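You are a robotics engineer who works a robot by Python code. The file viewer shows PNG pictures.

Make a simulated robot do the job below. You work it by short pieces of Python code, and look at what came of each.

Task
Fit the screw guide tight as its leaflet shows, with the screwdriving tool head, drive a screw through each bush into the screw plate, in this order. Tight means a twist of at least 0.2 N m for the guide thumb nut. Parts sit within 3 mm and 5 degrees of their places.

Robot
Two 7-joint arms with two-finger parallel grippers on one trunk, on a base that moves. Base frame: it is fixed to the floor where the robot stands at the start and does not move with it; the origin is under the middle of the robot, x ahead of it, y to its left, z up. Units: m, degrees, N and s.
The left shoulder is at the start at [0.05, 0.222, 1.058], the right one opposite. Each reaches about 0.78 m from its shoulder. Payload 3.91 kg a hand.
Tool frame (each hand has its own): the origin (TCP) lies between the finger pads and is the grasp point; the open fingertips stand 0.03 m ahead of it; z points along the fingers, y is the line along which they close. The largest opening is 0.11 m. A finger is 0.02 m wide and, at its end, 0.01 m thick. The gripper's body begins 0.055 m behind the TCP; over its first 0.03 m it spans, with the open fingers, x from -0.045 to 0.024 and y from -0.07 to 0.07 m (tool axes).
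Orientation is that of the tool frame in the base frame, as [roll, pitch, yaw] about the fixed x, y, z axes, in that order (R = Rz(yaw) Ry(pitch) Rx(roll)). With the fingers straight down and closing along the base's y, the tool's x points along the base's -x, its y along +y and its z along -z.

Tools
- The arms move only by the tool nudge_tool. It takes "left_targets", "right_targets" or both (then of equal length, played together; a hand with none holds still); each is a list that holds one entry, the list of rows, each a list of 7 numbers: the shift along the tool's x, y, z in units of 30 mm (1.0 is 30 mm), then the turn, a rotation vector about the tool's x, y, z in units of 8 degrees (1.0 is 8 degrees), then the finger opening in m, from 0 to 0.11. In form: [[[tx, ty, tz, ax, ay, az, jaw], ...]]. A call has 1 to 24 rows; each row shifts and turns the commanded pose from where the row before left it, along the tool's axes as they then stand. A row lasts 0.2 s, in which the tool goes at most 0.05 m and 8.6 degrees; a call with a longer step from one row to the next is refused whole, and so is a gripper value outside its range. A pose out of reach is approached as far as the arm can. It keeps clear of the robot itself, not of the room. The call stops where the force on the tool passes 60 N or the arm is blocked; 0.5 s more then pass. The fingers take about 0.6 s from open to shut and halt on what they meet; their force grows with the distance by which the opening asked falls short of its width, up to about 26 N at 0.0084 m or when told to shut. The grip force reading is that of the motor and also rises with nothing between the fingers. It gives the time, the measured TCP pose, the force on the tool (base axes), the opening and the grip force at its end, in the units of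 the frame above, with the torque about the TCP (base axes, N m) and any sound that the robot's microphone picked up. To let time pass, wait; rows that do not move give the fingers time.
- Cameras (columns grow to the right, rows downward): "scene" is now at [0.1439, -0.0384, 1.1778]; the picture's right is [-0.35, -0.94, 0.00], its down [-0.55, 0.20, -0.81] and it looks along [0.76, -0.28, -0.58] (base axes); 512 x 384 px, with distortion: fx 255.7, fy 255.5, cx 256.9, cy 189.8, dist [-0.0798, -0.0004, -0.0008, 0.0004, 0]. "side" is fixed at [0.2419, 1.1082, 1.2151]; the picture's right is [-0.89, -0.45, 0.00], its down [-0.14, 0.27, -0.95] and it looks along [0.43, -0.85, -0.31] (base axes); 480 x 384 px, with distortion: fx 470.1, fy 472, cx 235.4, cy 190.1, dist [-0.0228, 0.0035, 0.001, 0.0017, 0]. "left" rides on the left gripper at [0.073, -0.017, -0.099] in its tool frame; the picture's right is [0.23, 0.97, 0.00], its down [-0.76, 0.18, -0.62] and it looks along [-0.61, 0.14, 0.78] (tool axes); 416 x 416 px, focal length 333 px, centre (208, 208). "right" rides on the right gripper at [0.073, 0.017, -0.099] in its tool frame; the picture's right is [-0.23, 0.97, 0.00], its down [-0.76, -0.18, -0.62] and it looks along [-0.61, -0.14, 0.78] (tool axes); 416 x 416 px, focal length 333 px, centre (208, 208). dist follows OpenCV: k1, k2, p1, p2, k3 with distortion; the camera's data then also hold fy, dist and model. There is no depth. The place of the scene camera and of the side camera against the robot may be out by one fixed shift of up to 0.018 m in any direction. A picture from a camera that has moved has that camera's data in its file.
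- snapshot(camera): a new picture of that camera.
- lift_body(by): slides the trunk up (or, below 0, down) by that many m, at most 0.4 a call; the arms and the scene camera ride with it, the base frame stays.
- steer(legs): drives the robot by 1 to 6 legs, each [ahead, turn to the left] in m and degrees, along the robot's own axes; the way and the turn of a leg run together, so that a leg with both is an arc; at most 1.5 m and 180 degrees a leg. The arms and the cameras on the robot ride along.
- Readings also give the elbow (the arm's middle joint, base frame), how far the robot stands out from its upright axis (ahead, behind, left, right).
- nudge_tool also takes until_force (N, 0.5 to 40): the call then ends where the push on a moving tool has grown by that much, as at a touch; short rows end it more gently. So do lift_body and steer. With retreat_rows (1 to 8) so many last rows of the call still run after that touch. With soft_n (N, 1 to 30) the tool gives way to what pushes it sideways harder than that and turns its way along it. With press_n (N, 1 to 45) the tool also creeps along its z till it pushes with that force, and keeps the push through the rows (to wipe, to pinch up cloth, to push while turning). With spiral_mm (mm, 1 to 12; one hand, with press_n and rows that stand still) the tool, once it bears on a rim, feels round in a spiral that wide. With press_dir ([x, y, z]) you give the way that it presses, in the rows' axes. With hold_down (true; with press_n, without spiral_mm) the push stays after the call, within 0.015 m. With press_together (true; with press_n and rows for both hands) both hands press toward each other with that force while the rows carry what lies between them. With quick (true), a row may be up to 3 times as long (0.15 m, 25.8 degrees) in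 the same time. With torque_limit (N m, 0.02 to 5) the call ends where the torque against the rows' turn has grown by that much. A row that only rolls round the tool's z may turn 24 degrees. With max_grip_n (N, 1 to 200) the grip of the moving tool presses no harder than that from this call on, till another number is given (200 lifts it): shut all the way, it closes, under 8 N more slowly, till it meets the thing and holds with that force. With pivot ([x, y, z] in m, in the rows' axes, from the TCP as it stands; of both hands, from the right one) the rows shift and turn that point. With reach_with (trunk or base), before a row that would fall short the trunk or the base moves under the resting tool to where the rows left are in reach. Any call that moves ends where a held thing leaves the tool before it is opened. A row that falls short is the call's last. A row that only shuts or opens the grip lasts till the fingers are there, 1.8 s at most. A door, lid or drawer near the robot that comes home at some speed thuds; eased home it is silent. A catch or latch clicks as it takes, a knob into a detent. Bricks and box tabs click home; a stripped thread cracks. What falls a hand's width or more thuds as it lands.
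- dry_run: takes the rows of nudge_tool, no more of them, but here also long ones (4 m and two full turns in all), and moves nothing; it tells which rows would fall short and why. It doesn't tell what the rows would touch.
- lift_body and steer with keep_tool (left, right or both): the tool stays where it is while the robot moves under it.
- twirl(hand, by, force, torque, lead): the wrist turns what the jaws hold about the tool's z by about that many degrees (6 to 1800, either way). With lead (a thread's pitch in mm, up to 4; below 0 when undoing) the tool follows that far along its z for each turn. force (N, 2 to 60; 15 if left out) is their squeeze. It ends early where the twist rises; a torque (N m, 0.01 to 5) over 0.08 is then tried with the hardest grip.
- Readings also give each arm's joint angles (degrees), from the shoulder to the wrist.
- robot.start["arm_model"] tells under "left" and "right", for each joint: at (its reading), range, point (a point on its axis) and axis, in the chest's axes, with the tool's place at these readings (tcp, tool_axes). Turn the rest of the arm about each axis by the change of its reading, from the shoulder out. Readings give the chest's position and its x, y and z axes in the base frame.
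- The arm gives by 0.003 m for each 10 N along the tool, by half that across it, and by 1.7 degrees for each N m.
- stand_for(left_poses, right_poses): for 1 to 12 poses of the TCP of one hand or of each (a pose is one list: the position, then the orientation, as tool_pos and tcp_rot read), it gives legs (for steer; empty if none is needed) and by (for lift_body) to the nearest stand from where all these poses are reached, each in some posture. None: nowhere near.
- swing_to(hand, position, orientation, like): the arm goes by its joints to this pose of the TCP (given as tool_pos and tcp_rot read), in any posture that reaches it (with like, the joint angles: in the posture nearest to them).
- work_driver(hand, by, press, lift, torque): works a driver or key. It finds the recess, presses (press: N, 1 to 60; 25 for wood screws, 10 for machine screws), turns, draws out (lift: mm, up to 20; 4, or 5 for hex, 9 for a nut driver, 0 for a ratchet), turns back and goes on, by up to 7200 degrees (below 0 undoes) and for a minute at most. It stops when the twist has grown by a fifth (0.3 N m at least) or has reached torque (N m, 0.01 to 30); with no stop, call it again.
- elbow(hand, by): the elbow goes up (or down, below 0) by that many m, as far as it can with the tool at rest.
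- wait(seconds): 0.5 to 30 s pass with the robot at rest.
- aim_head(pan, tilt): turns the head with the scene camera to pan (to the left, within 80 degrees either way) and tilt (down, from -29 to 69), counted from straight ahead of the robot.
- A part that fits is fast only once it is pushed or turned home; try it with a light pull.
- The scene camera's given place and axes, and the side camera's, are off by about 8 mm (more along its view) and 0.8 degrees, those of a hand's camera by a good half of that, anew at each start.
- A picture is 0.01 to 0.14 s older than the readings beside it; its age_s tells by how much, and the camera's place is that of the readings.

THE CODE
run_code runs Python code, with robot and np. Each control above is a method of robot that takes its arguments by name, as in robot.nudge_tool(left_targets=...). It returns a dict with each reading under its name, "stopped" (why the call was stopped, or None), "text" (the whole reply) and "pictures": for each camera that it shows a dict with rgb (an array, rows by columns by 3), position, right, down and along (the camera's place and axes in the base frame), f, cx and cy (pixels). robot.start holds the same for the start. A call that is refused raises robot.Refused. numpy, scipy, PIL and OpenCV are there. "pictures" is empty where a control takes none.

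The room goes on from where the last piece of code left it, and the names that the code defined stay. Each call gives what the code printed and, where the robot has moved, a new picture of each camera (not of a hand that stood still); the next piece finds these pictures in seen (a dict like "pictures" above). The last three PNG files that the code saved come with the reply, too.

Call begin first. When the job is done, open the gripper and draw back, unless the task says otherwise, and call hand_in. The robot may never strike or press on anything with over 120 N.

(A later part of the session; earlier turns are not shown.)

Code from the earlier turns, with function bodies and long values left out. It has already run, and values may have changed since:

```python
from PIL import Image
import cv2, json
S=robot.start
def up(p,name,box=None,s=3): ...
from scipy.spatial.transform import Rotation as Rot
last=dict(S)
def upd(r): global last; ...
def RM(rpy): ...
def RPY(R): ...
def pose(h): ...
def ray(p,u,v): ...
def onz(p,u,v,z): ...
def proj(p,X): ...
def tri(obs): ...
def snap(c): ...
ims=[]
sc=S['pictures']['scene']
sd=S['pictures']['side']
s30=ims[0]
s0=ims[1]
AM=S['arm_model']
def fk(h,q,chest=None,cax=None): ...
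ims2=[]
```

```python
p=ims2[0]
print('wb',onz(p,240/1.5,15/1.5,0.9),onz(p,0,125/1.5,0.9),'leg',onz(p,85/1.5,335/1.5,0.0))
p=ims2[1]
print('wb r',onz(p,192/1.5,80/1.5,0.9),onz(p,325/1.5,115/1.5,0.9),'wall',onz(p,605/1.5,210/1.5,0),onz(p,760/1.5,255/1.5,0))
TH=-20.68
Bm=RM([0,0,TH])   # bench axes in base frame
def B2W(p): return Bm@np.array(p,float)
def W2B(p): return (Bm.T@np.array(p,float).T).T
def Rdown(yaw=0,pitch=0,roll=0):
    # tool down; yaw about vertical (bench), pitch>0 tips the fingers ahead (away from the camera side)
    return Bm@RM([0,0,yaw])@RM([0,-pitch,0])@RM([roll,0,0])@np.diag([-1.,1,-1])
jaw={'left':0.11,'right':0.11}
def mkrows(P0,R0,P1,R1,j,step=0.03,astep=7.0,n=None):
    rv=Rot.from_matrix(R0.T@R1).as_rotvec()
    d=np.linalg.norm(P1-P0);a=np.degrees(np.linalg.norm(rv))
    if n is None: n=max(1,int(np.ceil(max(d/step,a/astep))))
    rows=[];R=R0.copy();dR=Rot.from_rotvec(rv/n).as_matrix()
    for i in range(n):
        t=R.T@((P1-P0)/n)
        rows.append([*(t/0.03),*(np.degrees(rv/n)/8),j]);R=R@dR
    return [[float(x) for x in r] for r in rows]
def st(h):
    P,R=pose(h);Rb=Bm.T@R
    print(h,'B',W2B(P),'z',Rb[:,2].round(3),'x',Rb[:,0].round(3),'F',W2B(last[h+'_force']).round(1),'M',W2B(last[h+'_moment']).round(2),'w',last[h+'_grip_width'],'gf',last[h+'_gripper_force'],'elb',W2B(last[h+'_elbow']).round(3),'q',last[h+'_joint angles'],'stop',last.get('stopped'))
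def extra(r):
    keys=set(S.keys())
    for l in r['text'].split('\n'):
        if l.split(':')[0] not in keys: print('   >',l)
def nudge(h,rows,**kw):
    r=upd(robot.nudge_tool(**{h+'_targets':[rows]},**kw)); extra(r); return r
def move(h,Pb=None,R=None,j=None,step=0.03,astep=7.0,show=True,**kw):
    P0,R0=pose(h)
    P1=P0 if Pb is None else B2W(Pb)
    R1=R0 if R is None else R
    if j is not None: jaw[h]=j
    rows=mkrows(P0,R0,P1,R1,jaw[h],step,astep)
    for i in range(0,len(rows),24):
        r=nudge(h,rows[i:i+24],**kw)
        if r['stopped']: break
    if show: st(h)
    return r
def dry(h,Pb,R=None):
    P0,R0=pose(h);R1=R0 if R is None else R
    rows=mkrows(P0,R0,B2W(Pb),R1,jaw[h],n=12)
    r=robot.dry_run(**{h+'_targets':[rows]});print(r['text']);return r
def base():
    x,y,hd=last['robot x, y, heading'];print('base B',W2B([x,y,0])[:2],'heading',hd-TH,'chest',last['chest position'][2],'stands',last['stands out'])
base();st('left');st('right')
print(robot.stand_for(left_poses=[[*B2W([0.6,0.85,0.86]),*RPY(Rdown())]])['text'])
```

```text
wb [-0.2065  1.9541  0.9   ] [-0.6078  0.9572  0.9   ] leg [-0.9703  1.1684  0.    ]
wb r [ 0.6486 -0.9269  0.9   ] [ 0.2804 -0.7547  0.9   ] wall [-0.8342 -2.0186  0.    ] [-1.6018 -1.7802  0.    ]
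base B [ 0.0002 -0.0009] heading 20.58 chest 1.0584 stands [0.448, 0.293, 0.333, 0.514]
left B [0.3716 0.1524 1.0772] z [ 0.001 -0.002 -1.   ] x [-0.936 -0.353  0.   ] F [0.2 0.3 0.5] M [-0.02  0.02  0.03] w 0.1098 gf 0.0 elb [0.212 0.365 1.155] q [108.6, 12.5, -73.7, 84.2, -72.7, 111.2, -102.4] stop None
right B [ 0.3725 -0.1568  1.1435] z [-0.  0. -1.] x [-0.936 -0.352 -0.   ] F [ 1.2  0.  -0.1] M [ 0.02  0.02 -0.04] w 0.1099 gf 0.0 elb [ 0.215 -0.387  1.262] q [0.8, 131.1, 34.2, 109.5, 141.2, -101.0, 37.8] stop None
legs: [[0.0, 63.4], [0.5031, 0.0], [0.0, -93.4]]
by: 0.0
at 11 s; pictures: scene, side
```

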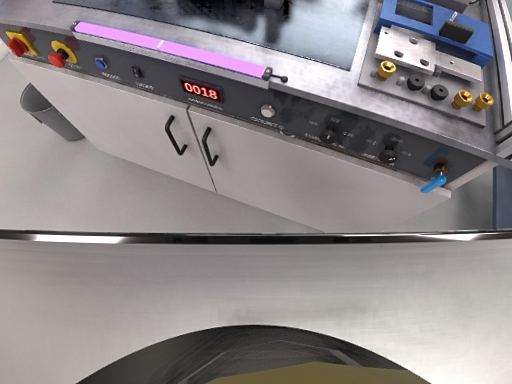

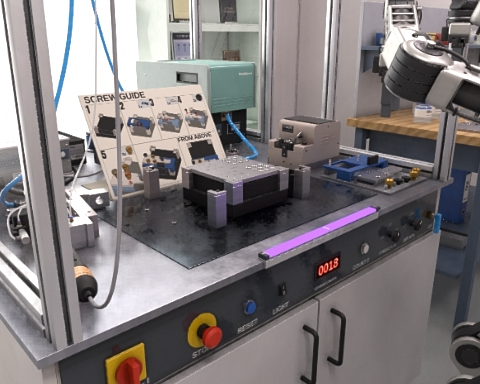

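```python
r=upd(robot.steer(legs=[[-0.22,0]]));extra(r);base()
r=upd(robot.steer(legs=[[0,51],[0.398,0],[0,-71.6]]));extra(r);base()
r=upd(robot.aim_head(pan=0,tilt=25))
st('left');st('right')
```

```text
base B [-0.2052 -0.0786] heading 20.78 chest 1.0579 stands [0.448, 0.293, 0.333, 0.514]
base B [-0.0834  0.3015] heading 1.379999999999999 chest 1.058 stands [0.448, 0.293, 0.333, 0.514]
left B [0.3216 0.3194 1.0778] z [ 0.002  0.    -1.   ] x [-1.    -0.021 -0.002] F [0.6 0.4 0.2] M [ 0.03 -0.01 -0.01] w 0.1098 gf 0.1 elb [0.237 0.571 1.156] q [108.6, 12.4, -73.7, 84.2, -72.7, 111.2, -102.4] stop None
right B [0.2151 0.0282 1.1423] z [-0.002 -0.    -1.   ] x [-1.    -0.019  0.002] F [-1.2 -0.3  0.1] M [-0.02  0.02  0.01] w 0.1099 gf 0.1 elb [-0.011 -0.14   1.264] q [0.8, 131.1, 34.2, 109.5, 141.2, -101.0, 37.8] stop None
at 22 s; pictures: scene, right, left, side
```

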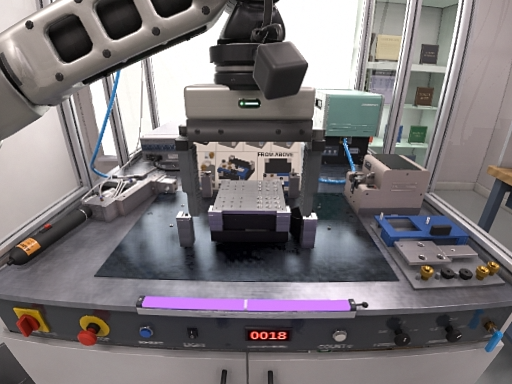

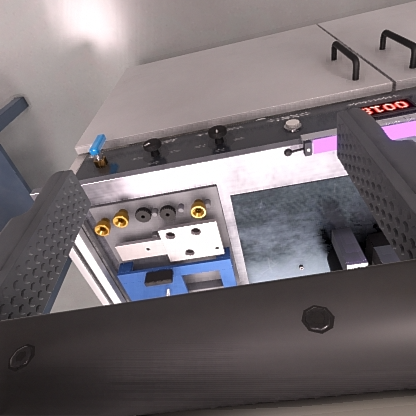

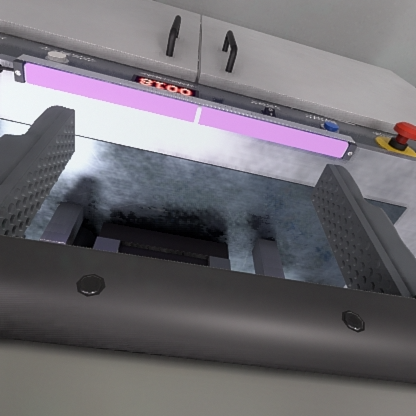

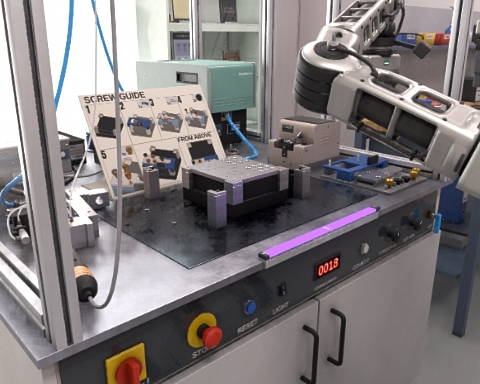

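```python
r=upd(robot.lift_body(by=0.13));extra(r)
r=upd(robot.steer(legs=[[0.12,-1.3]]));extra(r);base()
st('left');st('right')
from scipy.optimize import least_squares
def ik(h,Pb,R,q0,w=0.002):
    P=B2W(Pb);rg=np.array(AM[h]['range'])
    def f(q):
        p,r,_=fk(h,q)
        return np.r_[(p-P)*10,Rot.from_matrix(R.T@r).as_rotvec()*2,(q-q0)*w*0.01]
    q0=np.clip(np.array(q0,float),rg[:,0]+1.01,rg[:,1]-1.01)
    s=least_squares(f,q0,bounds=(rg[:,0]+1,rg[:,1]-1))
    p,r,pts=fk(h,s.x)
    return s.x,np.linalg.norm(s.fun[:6]),W2B(pts)
def iks(h,Pb,R,n=25,seed=0):
    rg=np.array(AM[h]['range']);rs=np.random.RandomState(seed);out=[]
    for i in range(n):
        q,e,pts=ik(h,Pb,R,rs.uniform(rg[:,0],rg[:,1]))
        if e<0.01: out.append((min((q-rg[:,0]).min(),(rg[:,1]-q).min()),q,pts[3]))
    out.sort(key=lambda x:-x[0])
    for m,q,e in out: print(round(m),q.round(0),'elb',e.round(2))
    return out
o=iks('left',[0.6,0.45,1.1],Rdown(180,-80))
```

```text
base B [0.04   0.3022] heading 0.0799999999999983 chest 1.1878 stands [0.449, 0.293, 0.333, 0.514]
left B [0.4409 0.3123 1.207 ] z [ 0.  0. -1.] x [-1.     0.002  0.   ] F [ 0.1  0.5 -0.1] M [-0.01  0.04 -0.01] w 0.1098 gf 0.0 elb [0.365 0.569 1.287] q [108.6, 12.4, -73.7, 84.2, -72.7, 111.2, -102.4] stop None
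right B [0.3309 0.0237 1.2732] z [ 0.     0.002 -1.   ] x [-1.     0.004  0.   ] F [-0.2  0.2  0.4] M [-0.02  0.02 -0.01] w 0.1099 gf 0.0 elb [ 0.102 -0.137  1.392] q [0.8, 131.1, 34.3, 109.5, 141.2, -101.0, 37.8] stop None
26 [  89.   45. -100.  118.    2.  -73.  -84.] elb [0.32 0.72 1.18]
26 [ 82.  45. -91. 118.   1. -73. -89.] elb [0.31 0.72 1.15]
26 [  60.   42.  -66.  118.   -4.  -72. -107.] elb [0.3  0.71 1.08]
26 [  47.   35.  -50.  118.   -7.  -71. -120.] elb [0.28 0.68 1.02]
26 [  45.   34.  -48.  118.   -7.  -71. -122.] elb [0.28 0.68 1.02]
26 [  40.   30.  -41.  118.   -9.  -70. -128.] elb [0.27 0.66 0.99]
26 [  37.   27.  -37.  118.   -9.  -70. -133.] elb [0.27 0.65 0.98]
26 [  35.   24.  -34.  118.  -10.  -69. -136.] elb [0.26 0.63 0.97]
8 [  24.    1.  -15.  118.  -14.  -63. -164.] elb [0.23 0.52 0.92]
1 [ 21. -20.  -2. 118. -14. -58. 171.] elb [0.21 0.42 0.93]
1 [-64. 146.  48. 118.   8. -71. -58.] elb [0.32 0.68 1.29]
1 [-64. 146.  48. 118.   8. -71. -58.] elb [0.32 0.68 1.29]
1 [ 21. -20.  -2. 118. -14. -58. 171.] elb [0.21 0.42 0.93]
1 [ 21. -22.  -1. 118. -14. -58. 169.] elb [0.2  0.41 0.94]
at 26 s; pictures: scene, right, left, side
```

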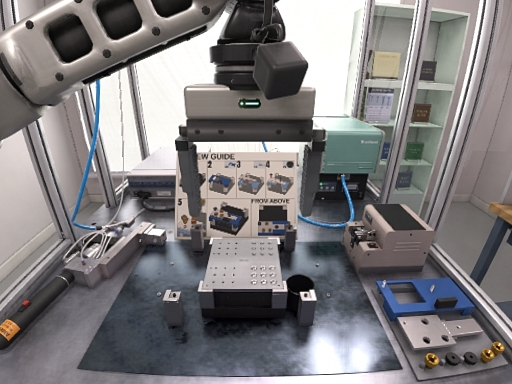

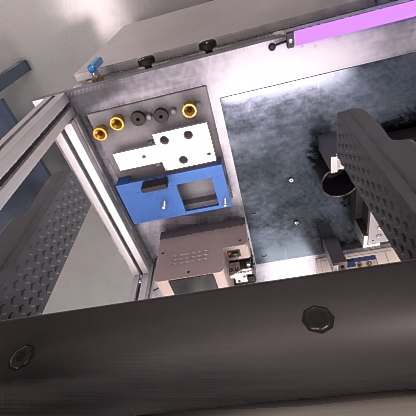

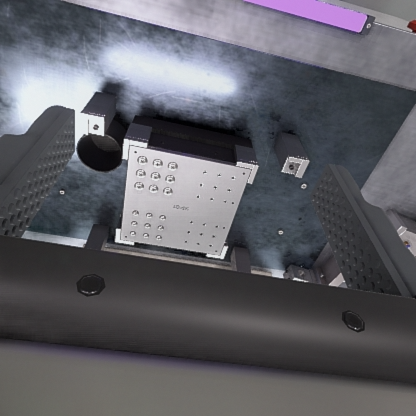

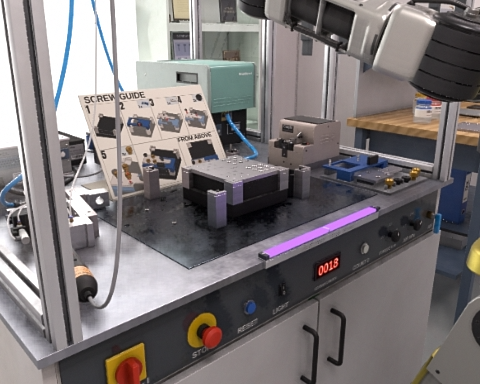

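```python
top0=seen['left']
up(top0,'a1.png',box=(60,70,330,280),s=5)
dry('left',[0.76,0.38,1.10],Rdown(0,45))
r=move('left',[0.76,0.38,1.10],Rdown(0,45))
def upr(p,name,box=None,s=3):
    im=p['rgb']
    if box: im=im[box[1]:box[3],box[0]:box[2]]
    up(im[::-1,::-1],name,s=s)
upr(r['pictures']['left'],'a0.png',box=(0,0,416,300),s=3.5)
```

```text
every row is in reach
   > left joints allow a turn about the tool's z of: [40.0, -320.0]
left B [0.7602 0.3797 1.1011] z [ 0.703 -0.003 -0.711] x [-0.711 -0.001 -0.703] F [-0.1 -0.6  0.1] M [-0.    0.03  0.05] w 0.1098 gf 0.1 elb [0.384 0.537 1.223] q [96.7, 6.5, -94.9, 43.6, -112.5, 57.4, -134.5] stop None
Traceback (most recent call last):
  File "code8", line 10, in <module>
    upr(r['pictures']['left'],'a0.png',box=(0,0,416,300),s=3.5)
        ~~~~~~~~~~~~~^^^^^^^^
KeyError: 'left'
at 29 s; pictures: scene, left, side, a1.png
```

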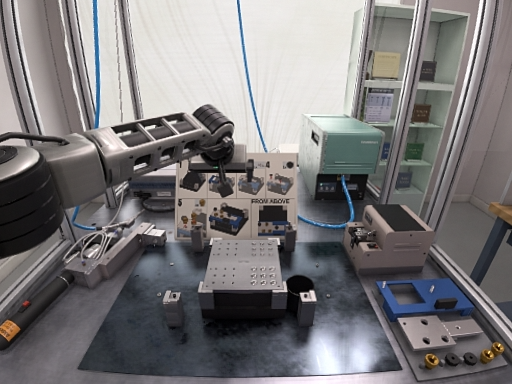

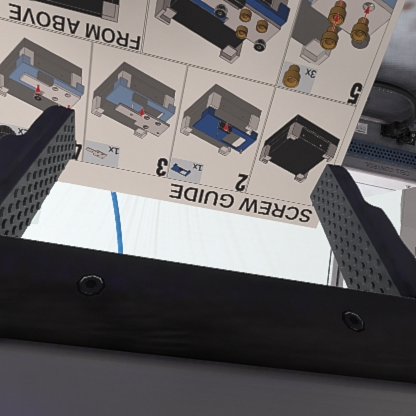

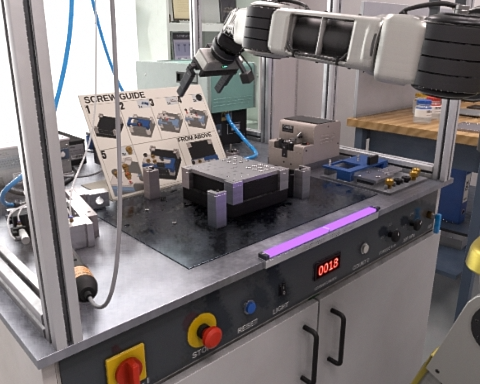

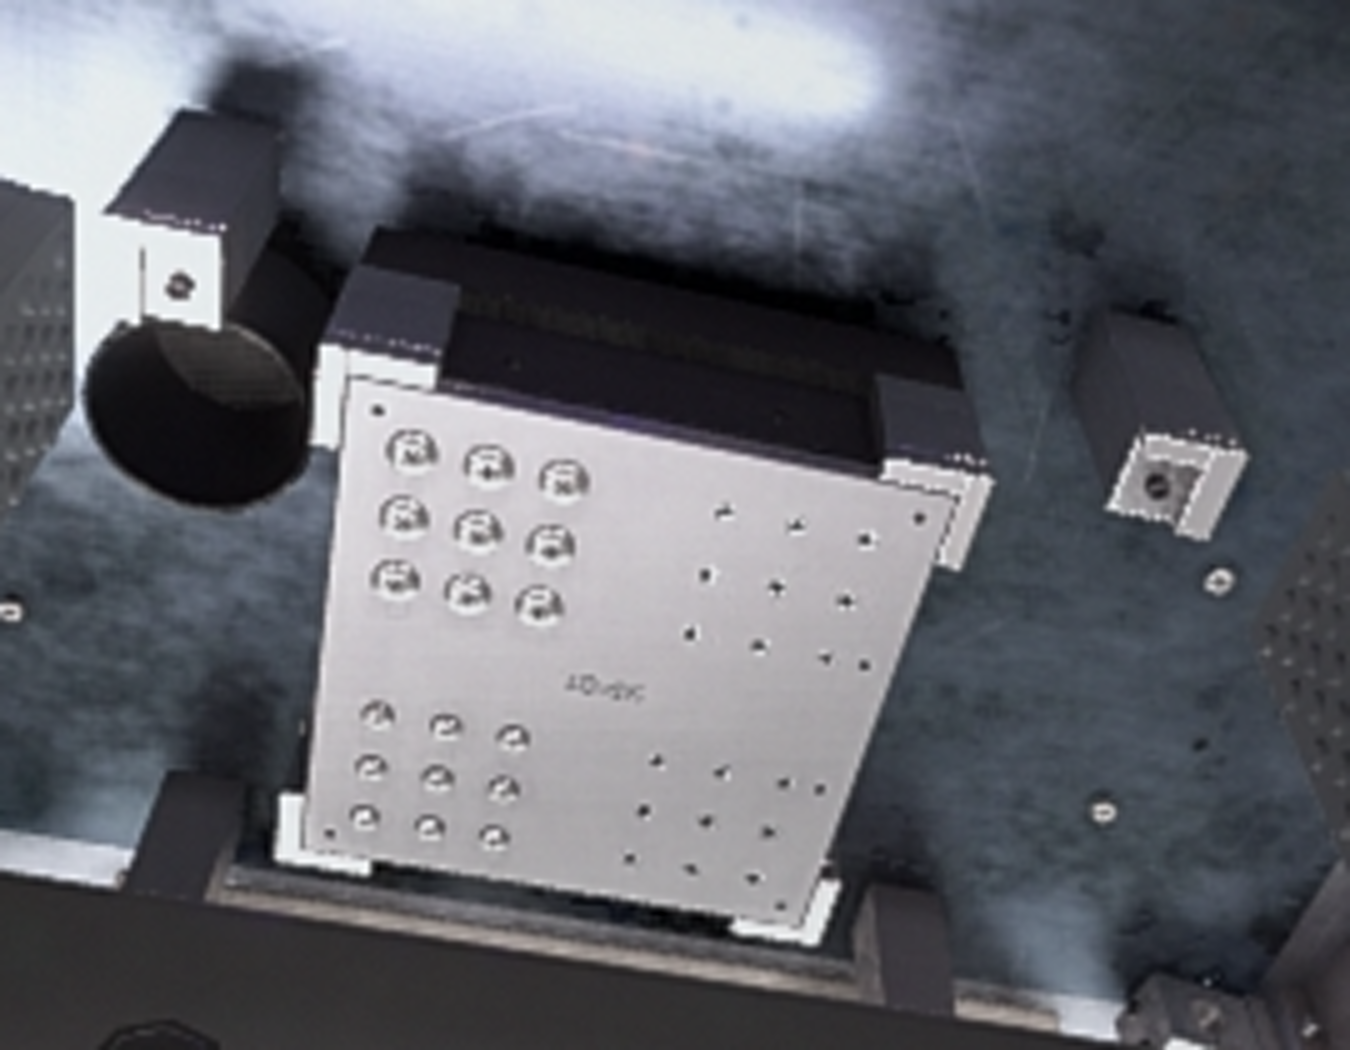

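```python
def ortho(p,O,U,V,w,h,res=0.0003):
    # plane picture: O top-left (bench), U right, V down
    us=np.arange(0,w,res);vs=np.arange(0,h,res);uu,vv=np.meshgrid(us,vs)
    X=np.array(O)+uu[...,None]*np.array(U)+vv[...,None]*np.array(V)
    uv=proj(p,(Bm@X.reshape(-1,3).T).T).reshape(len(vs),len(us),2).astype(np.float32)
    return cv2.remap(np.ascontiguousarray(p['rgb']),uv[...,0],uv[...,1],cv2.INTER_CUBIC)
Vl=np.array([-0.14,0,-0.26]);Vl/=np.linalg.norm(Vl)
def leaf(p,name): Image.fromarray(ortho(p,[1.06,0.59,1.085],[0,-1,0],Vl,0.45,0.32,0.0003)).save(name)
L1=seen['left'];leaf(L1,'a0.png')
r=move('left',[0.76,0.38,1.05],Rdown(0,33))
L2=snap('left');leaf(L2,'a1.png')
```

```text
> left joints allow a turn about the tool's z of: [20.0, -330.0]
left B [0.761  0.3798 1.0491] z [ 0.55  -0.005 -0.835] x [-0.835  0.002 -0.55 ] F [ 0.5 -0.8 -0.2] M [ 0.01  0.03 -0.01] w 0.1098 gf 0.0 elb [0.382 0.476 1.201] q [91.9, -5.5, -90.6, 17.3, -102.6, 61.1, -153.8] stop None
at 30 s; pictures: scene, left, side, a0.png, a1.png
```

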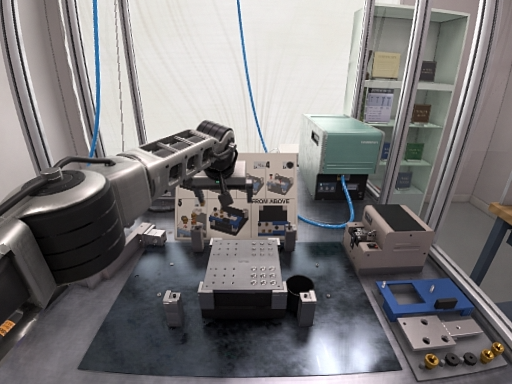

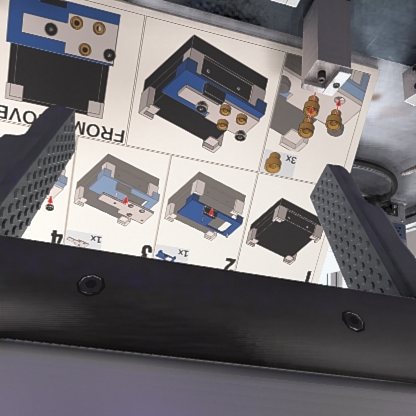

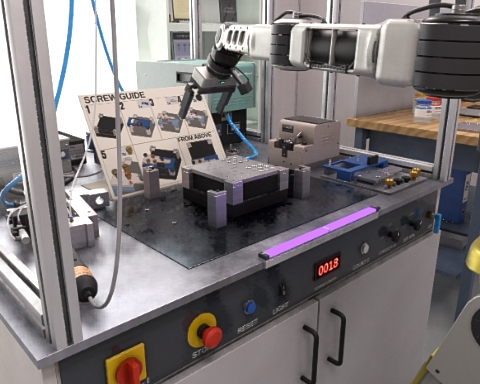

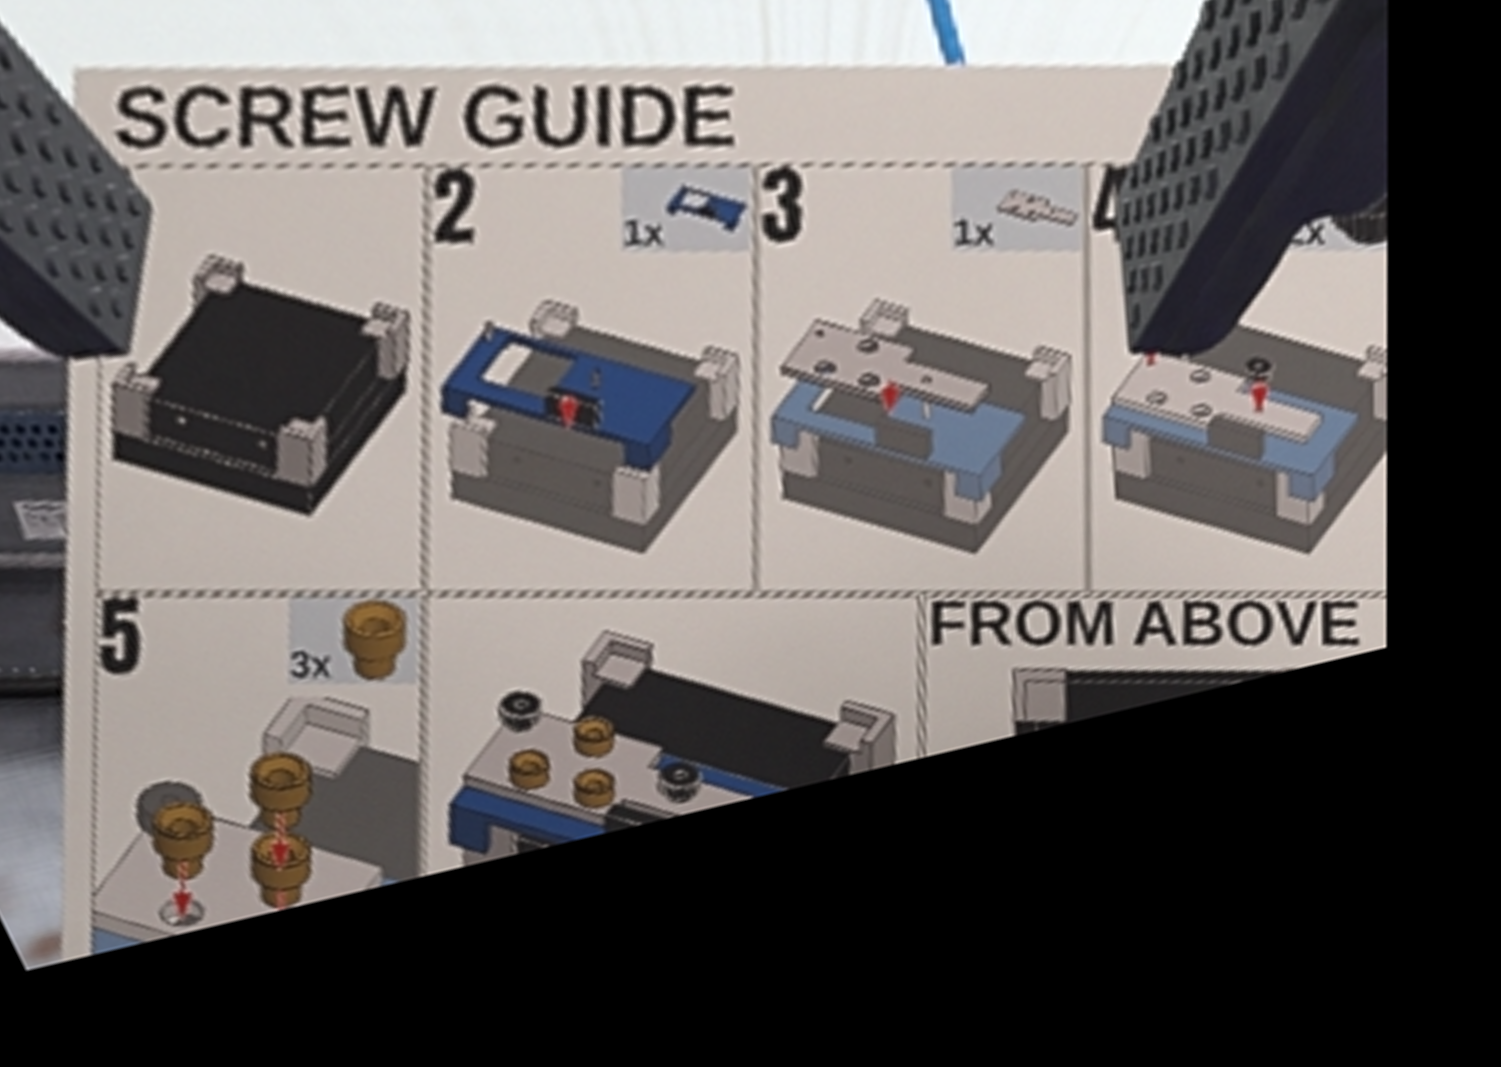

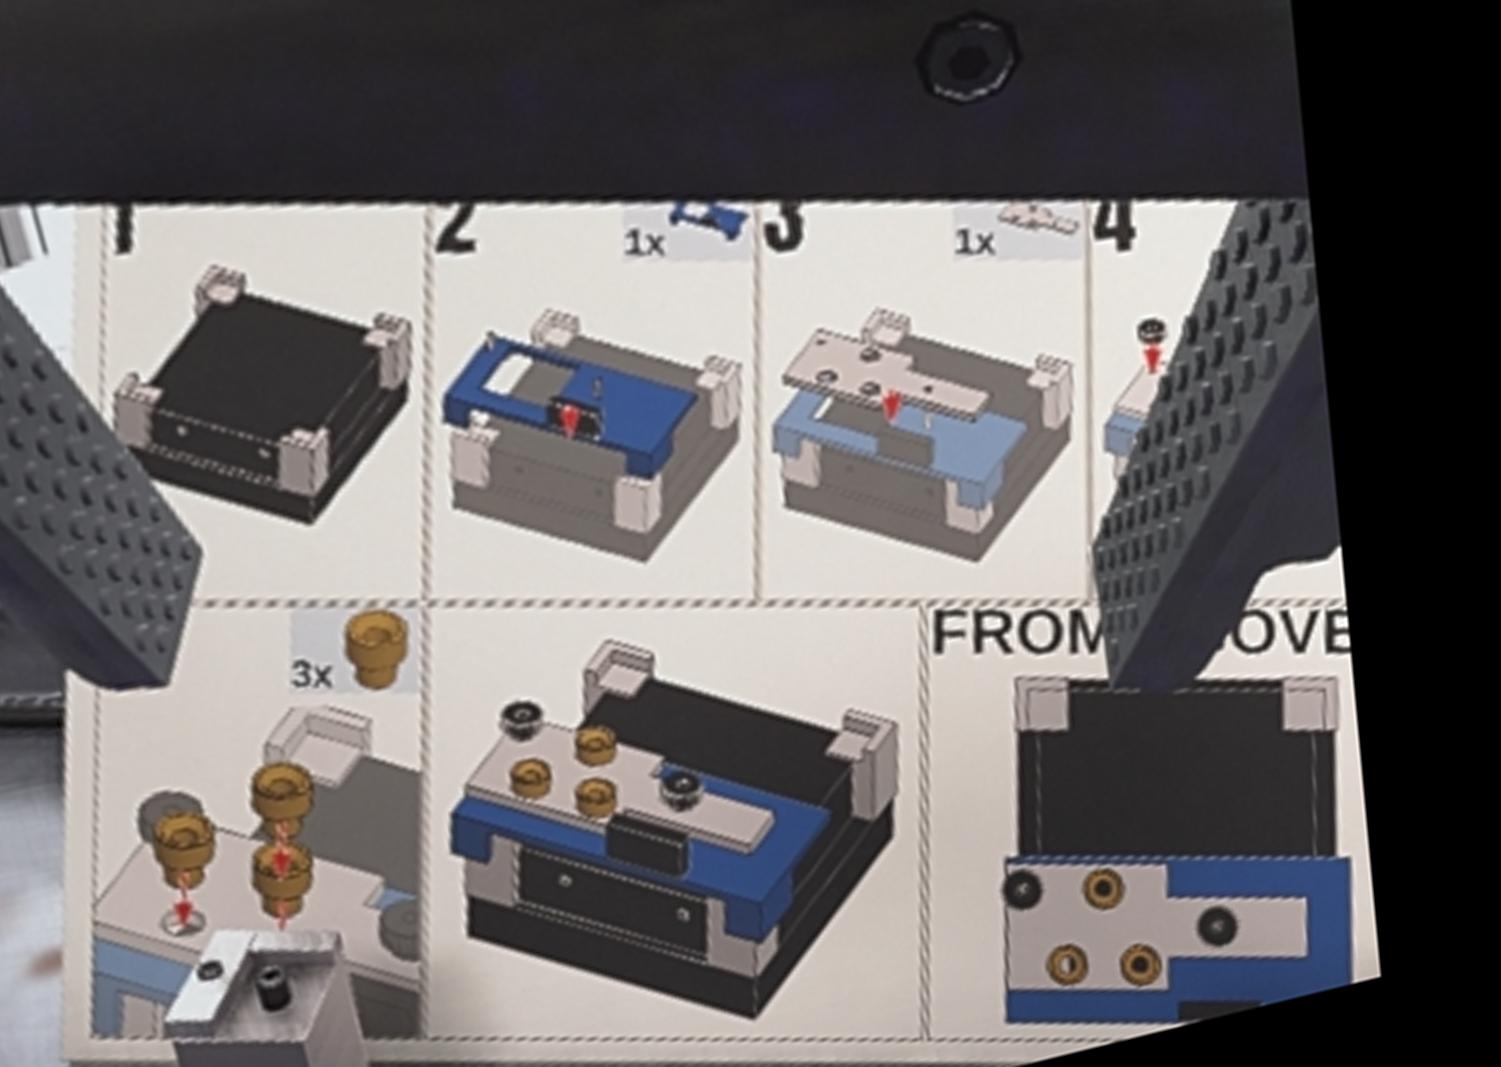

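```python
r=move('left',[0.745,0.33,1.04],Rdown(-14,33))
L3=snap('left')
Image.fromarray(ortho(L3,[1.06,0.45,1.085],[0,-1,0],Vl,0.31,0.32,0.00025)).save('a0.png')
```

```text
> left joints allow a turn about the tool's z of: [10.0, -330.0]
left B [0.7445 0.3295 1.0393] z [ 0.528 -0.123 -0.841] x [-0.816  0.204 -0.542] F [-0.5  0.4  0.4] M [ 0.    0.   -0.01] w 0.1098 gf 0.1 elb [0.383 0.475 1.194] q [90.9, -5.2, -89.1, 24.0, -100.5, 59.7, -162.0] stop None
at 31 s; pictures: scene, left, side, a0.png
```

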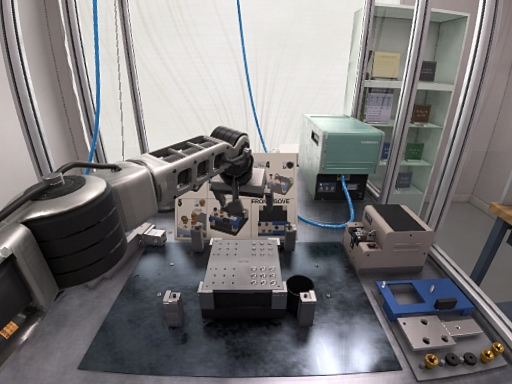

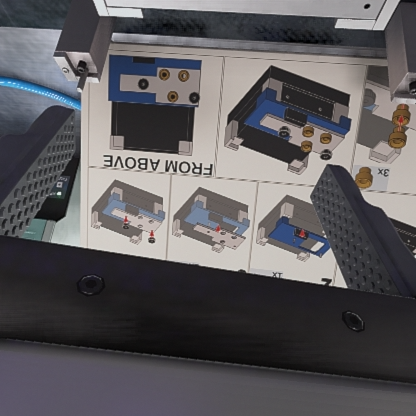

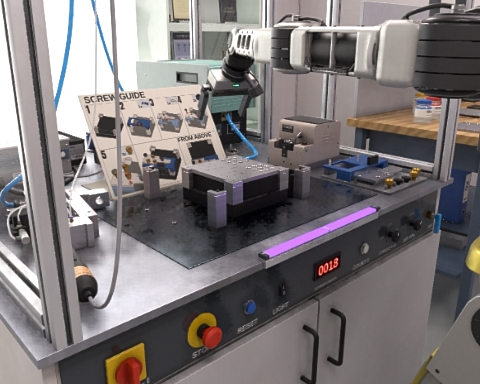

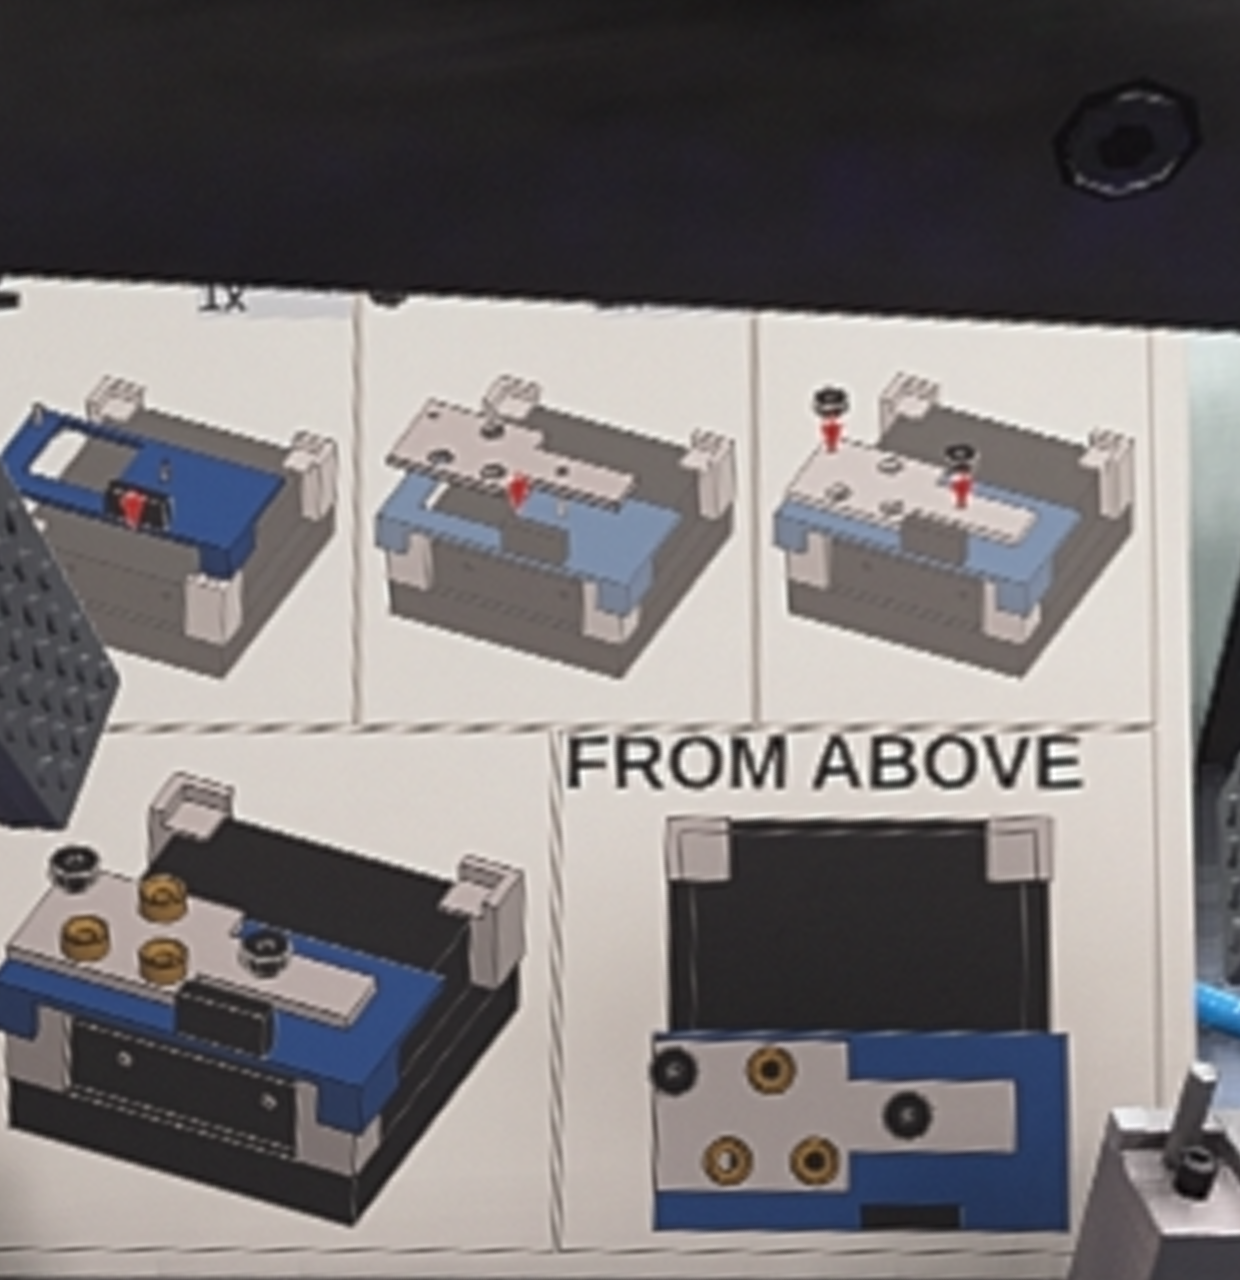

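```python
def shot(h):
    r=upd(robot.snapshot(camera=h)); p=dict(r['pictures'][h]); P,R=pose(h); p['P']=P;p['R']=R;p['h']=h; return p
r=robot.snapshot(camera='left');print(r.keys())
VL=[]
def view(h,Pb,R,L):
    P0,R0=pose(h)
    d=robot.dry_run(**{h+'_targets':[mkrows(P0,R0,B2W(Pb),R,jaw[h],n=12)]})
    if 'every row is in reach' not in d['text']:
        print('skip',Pb,d['text'][:300]);return None
    move(h,Pb,R,show=False);robot.wait(seconds=0.5);p=shot(h);L.append(p);st(h);return p
_extra=extra
def extra(r):
    keys=set(S.keys())
    for l in r['text'].split('\n'):
        if l.split(':')[0] not in keys and 'joints allow a turn' not in l: print('   >',l)
view('left',[0.62,0.36,1.03],Rdown(0,0),VL)
view('left',[0.58,0.36,1.05],Rdown(0,-12),VL)
view('left',[0.62,0.42,1.03],Rdown(-45,0),VL)
view('left',[0.64,0.44,1.03],Rdown(-90,0),VL)
view('left',[0.68,0.37,1.0],Rdown(-90,-15),VL)
def sheet(L,name,cols=3,s=1.0):
    ims=[cv2.resize(np.ascontiguousarray(p['rgb'] if isinstance(p,dict) else p),None,fx=s,fy=s,interpolation=cv2.INTER_CUBIC) for p in L]
    while len(ims)%cols: ims.append(np.zeros_like(ims[0]))
    Image.fromarray(np.vstack([np.hstack(ims[i:i+cols]) for i in range(0,len(ims),cols)])).save(name)
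sheet(VL,'a0.png')
```

```text
dict_keys(['stopped', 'text', 'taken', 'pictures'])
left B [0.6198 0.3619 1.0303] z [-0.002 -0.002 -1.   ] x [-1.     0.     0.002] F [ 0.8 -0.1 -0.1] M [ 0.   -0.01  0.02] w 0.1098 gf 0.1 elb [0.385 0.53  1.205] q [92.6, 5.1, -88.1, 44.6, -89.6, 93.3, -140.3] stop None
left B [0.58   0.3592 1.0502] z [-0.206 -0.003 -0.979] x [-0.979  0.002  0.206] F [-0.2 -0.1 -0.6] M [-0.03 -0.    0.02] w 0.1098 gf 0.0 elb [0.386 0.53  1.207] q [93.4, 4.6, -85.8, 44.3, -82.9, 104.5, -138.9] stop None
skip [0.62, 0.42, 1.03] left hand would fall short: row 10, 11, 12 (row 10: joint 7 at its end (1 is at the shoulder); short by 0.006 m and 4.0 degrees; another posture of the arm reaches the last pose; with reach_with the robot looks for a place from which the rows are in reach)
skip [0.64, 0.44, 1.03] left hand would fall short: row 5, 6, 7, 8, 9, 10, 11, 12 (row 5: joint 7 at its end (1 is at the shoulder); short by 0.008 m and 7.0 degrees; another posture of the arm reaches the last pose; with reach_with the robot looks for a place from which the rows are in reach)
skip [0.68, 0.37, 1.0] left hand would fall short: row 4, 5, 6, 7, 8, 9, 10, 11, 12 (row 4: joint 7 at its end (1 is at the shoulder); short by 0.011 m and 8.0 degrees; no clear posture reaches the last pose from here; it does with the base 0.1 m ahead and 0.0 to the left; it does with the tool turned by [-10.0, -27.0, -8
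at 34 s; pictures: scene, left, side, a0.png
```

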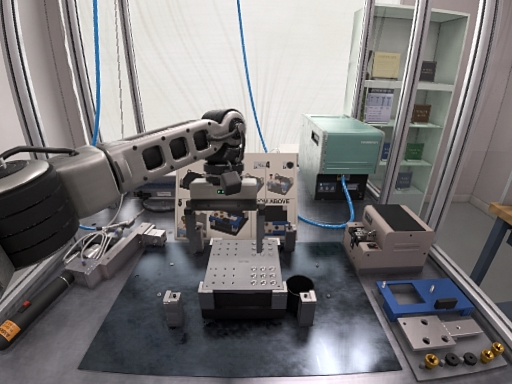

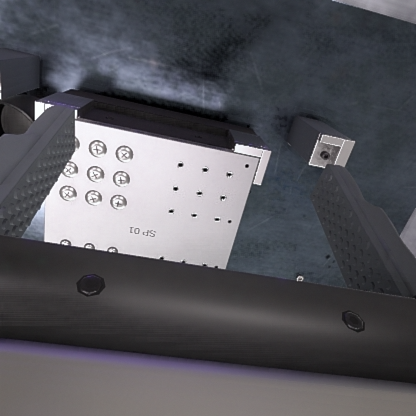

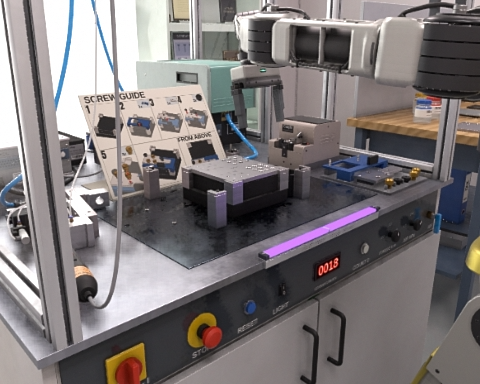

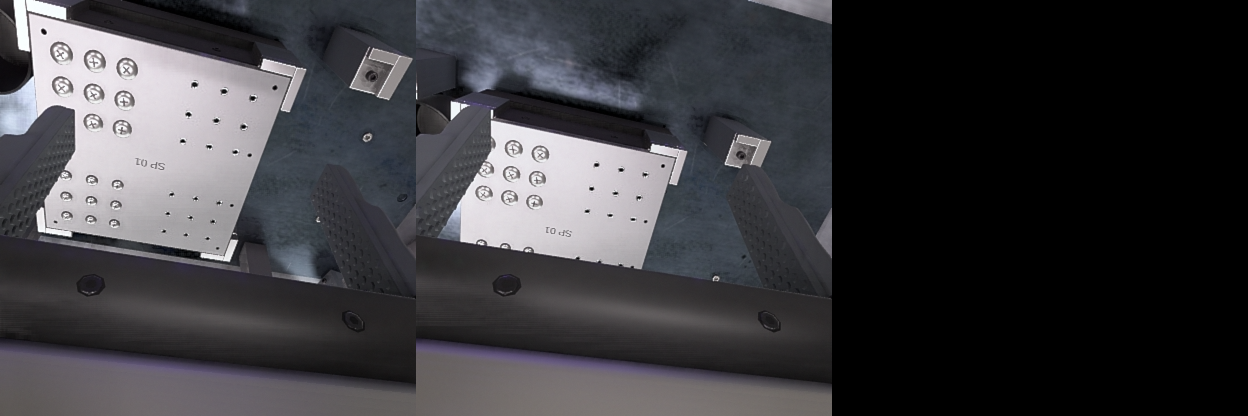

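```python
view('left',[0.62,0.36,1.04],Rdown(45,0),VL)
view('left',[0.645,0.36,1.02],Rdown(90,0),VL)
view('left',[0.645,0.43,1.03],Rdown(90,-20),VL)
view('left',[0.65,0.38,1.02],Rdown(130,0),VL)
view('left',[0.63,0.40,1.02],Rdown(175,0),VL)
view('left',[0.645,0.38,0.98],Rdown(80,0),VL)
view('left',[0.63,0.38,0.98],Rdown(10,0),VL)
view('left',[0.60,0.38,1.0],Rdown(0,20),VL)
sheet(VL,'a0.png',cols=4,s=0.9)
```

```text
left B [0.6202 0.3592 1.0403] z [ 0.001  0.001 -1.   ] x [-0.704 -0.711 -0.002] F [-0.5 -0.4  0.3] M [-0.01 -0.01  0.01] w 0.1098 gf 0.1 elb [0.386 0.527 1.212] q [93.8, 4.4, -88.4, 43.8, -88.8, 94.0, -95.2] stop None
left B [0.6449 0.3609 1.02  ] z [-0.005  0.    -1.   ] x [-0. -1. -0.] F [-0.6 -0.2  0.2] M [ 0.01 -0.02 -0.04] w 0.1098 gf 0.0 elb [0.382 0.48  1.2  ] q [91.9, -4.4, -89.4, 23.8, -89.5, 92.2, -61.8] stop None
left B [0.644  0.43   1.0299] z [ 0.001 -0.342 -0.94 ] x [-0.007 -0.94   0.342] F [ 0.8 -0.   1.5] M [0.03 0.   0.  ] w 0.1098 gf 0.0 elb [0.376 0.6   1.185] q [88.1, 18.5, -79.5, 44.2, -80.3, 87.0, -64.8] stop None
left B [0.65   0.3783 1.0199] z [-0.001  0.004 -1.   ] x [ 0.648 -0.762 -0.003] F [ 0.5  0.1 -1.3] M [ 0.03 -0.03  0.01] w 0.1098 gf 0.1 elb [0.384 0.49  1.2  ] q [92.1, -2.9, -89.9, 23.2, -89.4, 92.0, -23.4] stop None
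left B [0.6299 0.4016 1.0206] z [-0.    -0.003 -1.   ] x [ 0.996 -0.093  0.   ] F [-0.2  0.8 -0.1] M [ 0.03 -0.02 -0.02] w 0.1098 gf 0.1 elb [0.388 0.554 1.2  ] q [92.0, 9.5, -89.7, 44.9, -89.0, 91.8, 30.2] stop None
left B [0.6462 0.3793 0.978 ] z [ 0.002 -0.    -1.   ] x [-0.165 -0.986  0.   ] F [-0.7 -0.5 -0.5] M [-0.03 -0.01  0.02] w 0.1098 gf 0.0 elb [0.385 0.505 1.179] q [88.1, 0.1, -90.7, 29.3, -90.4, 87.8, -70.4] stop None
left B [0.6298 0.3802 0.9802] z [-0.  0. -1.] x [-0.986 -0.168  0.   ] F [ 0.1 -0.3 -0.1] M [ 0.02 -0.02 -0.02] w 0.1098 gf 0.1 elb [0.388 0.536 1.18 ] q [88.4, 6.1, -90.8, 42.2, -90.4, 88.1, -134.1] stop None
left B [0.6002 0.3805 1.0011] z [ 0.339  0.001 -0.941] x [-0.941  0.002 -0.339] F [-0.  -0.5  1.6] M [ 0.01  0.   -0.01] w 0.1098 gf 0.1 elb [0.372 0.617 1.197] q [92.0, 22.2, -94.7, 81.4, -105.0, 76.6, -118.3] stop None
at 53 s; pictures: scene, left, side, a0.png
```

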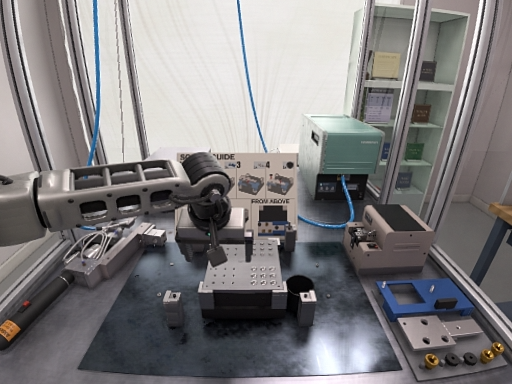

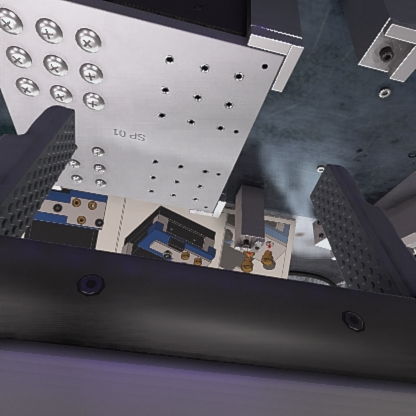

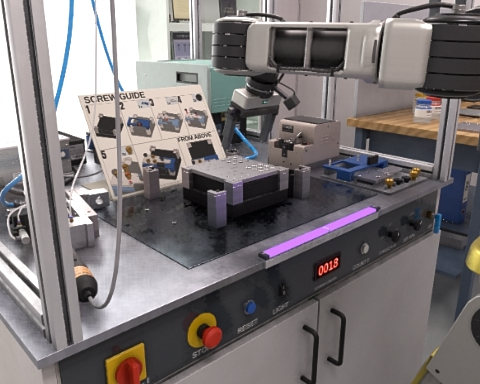

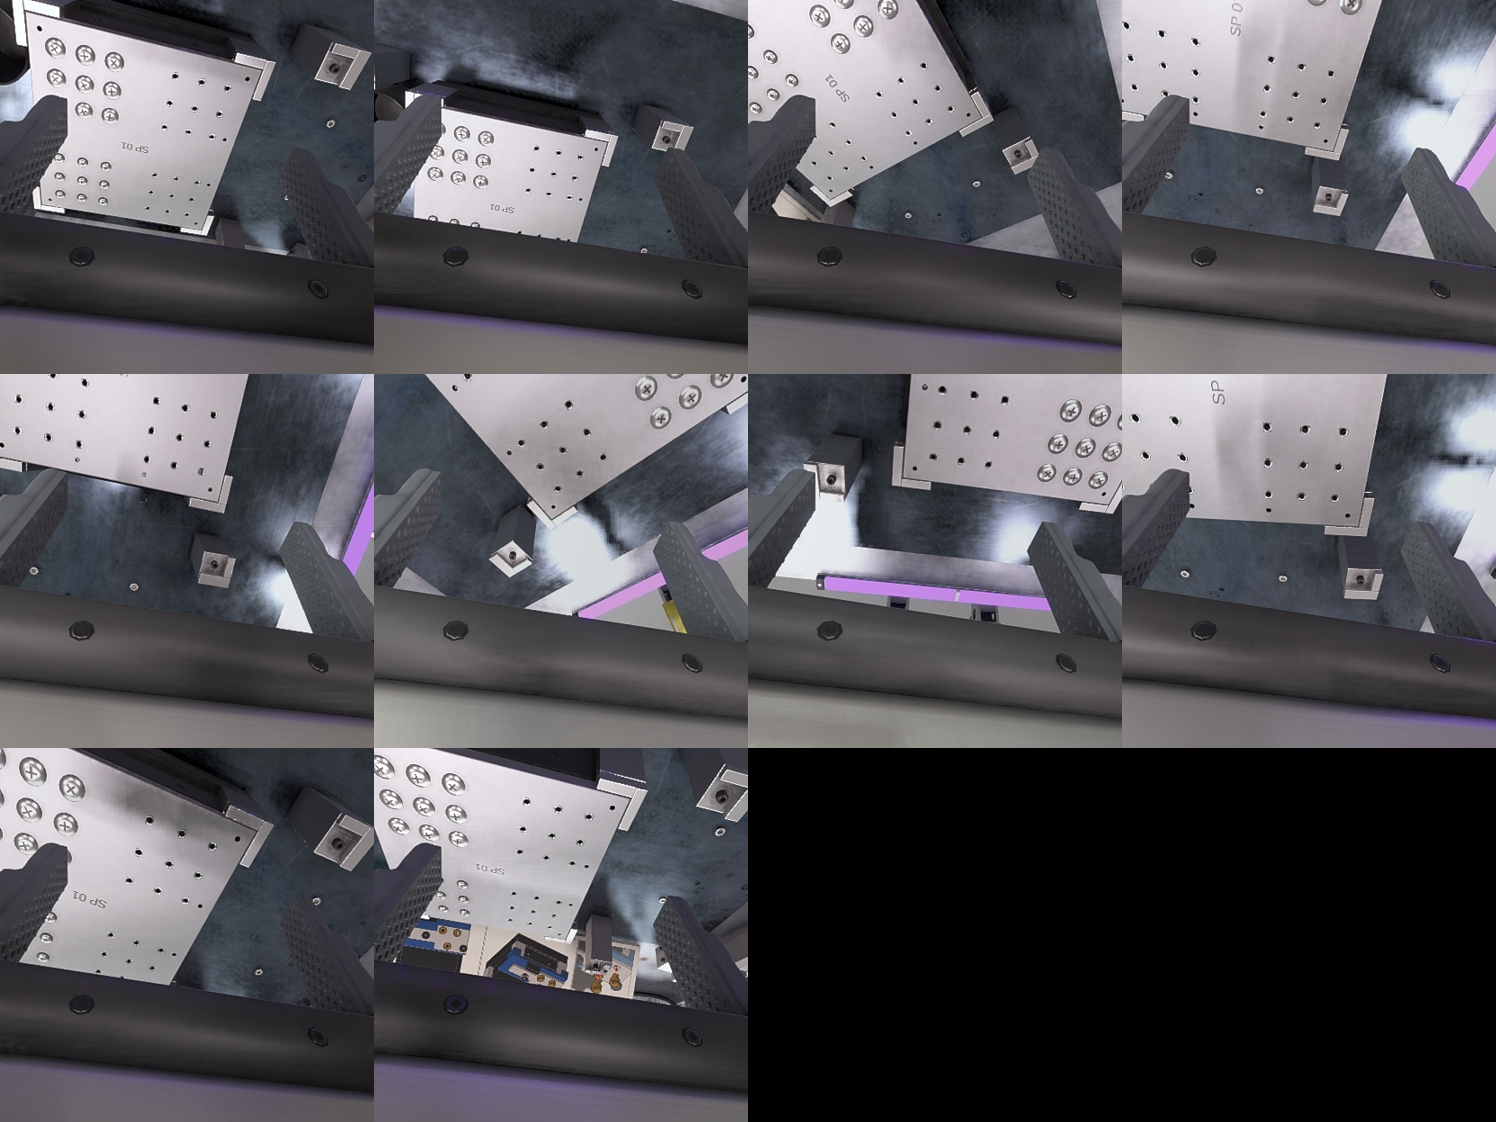

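```python
def camT(p):
    C=np.stack([p['right'],p['down'],p['along']],1); return p['R'].T@(np.array(p['position'])-p['P']), p['R'].T@C
for p in VL[:4]: print(camT(p)[0],Rot.from_matrix(camT(p)[1]).as_rotvec(degrees=True))
def darkblob(p,uv,rad=7,thr=0.55):
    g=p['rgb'].astype(float).mean(2);u,v=int(round(uv[0])),int(round(uv[1]))
    if u<rad+1 or v<rad+1 or u>414-rad or v>414-rad: return None
    w=g[v-rad:v+rad+1,u-rad:u+rad+1];bg=np.median(w)
    border=np.r_[w[0],w[-1],w[:,0],w[:,-1]]
    if bg<110 or np.percentile(border,10)<0.75*bg: return None
    m=np.clip(bg*0.8-w,0,None)
    if w.min()>bg*thr: return None
    from scipy import ndimage as ni
    lab,n=ni.label(m>0);k=lab[np.unravel_index(np.argmin(w),w.shape)];m=m*(lab==k)
    yy,xx=np.mgrid[:w.shape[0],:w.shape[1]]
    return np.array([u-rad+(m*xx).sum()/m.sum(),v-rad+(m*yy).sum()/m.sum()])
h0=[(194,84),(224,91),(253,98),(188,114),(216,120),(244,127),(183,141),(209,146),(235,152),(275,87),(250,155),(44,31),(171,194),(195,198),(219,203),(167,213),(189,217),(213,221),(163,231),(185,235),(207,239)]
X0=np.array([onz(VL[0],*darkblob(VL[0],uv,6,0.8),0.895) if darkblob(VL[0],uv,6,0.8) is not None else onz(VL[0],*uv,0.895) for uv in h0])
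print(W2B(X0))
out=[]
for p in VL:
    im=cv2.resize(np.ascontiguousarray(p['rgb'][:300]),None,fx=1.2,fy=1.2)
    for uv in proj(p,X0): cv2.circle(im,(int(uv[0]*1.2),int(uv[1]*1.2)),3,(255,0,0),1)
    out.append(im)
sheet(out,'a0.png',cols=3)
```

```text
[ 0.073  -0.0179 -0.0998] [-32.486  -25.738   73.9155]
[ 0.0728 -0.0176 -0.0988] [-32.5423 -25.7602  73.7556]
[ 0.0735 -0.0172 -0.0996] [-32.4949 -25.9042  73.905 ]
[ 0.0733 -0.0174 -0.0979] [-32.4794 -25.9513  73.9803]
[[0.6236 0.352  0.895 ]
 [0.6236 0.3731 0.895 ]
 [0.6237 0.3942 0.895 ]
 [0.6457 0.3519 0.895 ]
 [0.6459 0.373  0.895 ]
 [0.646  0.3941 0.895 ]
 [0.6681 0.3517 0.895 ]
 [0.6681 0.3728 0.895 ]
 [0.6681 0.394  0.895 ]
 [0.613  0.4072 0.895 ]
 [0.6682 0.4061 0.895 ]
 [0.6126 0.2522 0.895 ]
 [0.7205 0.3514 0.895 ]
 [0.7204 0.3727 0.895 ]
 [0.7204 0.3937 0.895 ]
 [0.7427 0.3514 0.895 ]
 [0.7427 0.3726 0.895 ]
 [0.7428 0.3935 0.895 ]
 [0.7651 0.3512 0.895 ]
 [0.7651 0.3723 0.895 ]
 [0.7651 0.3937 0.895 ]]
at 53 s; pictures: a0.png
```

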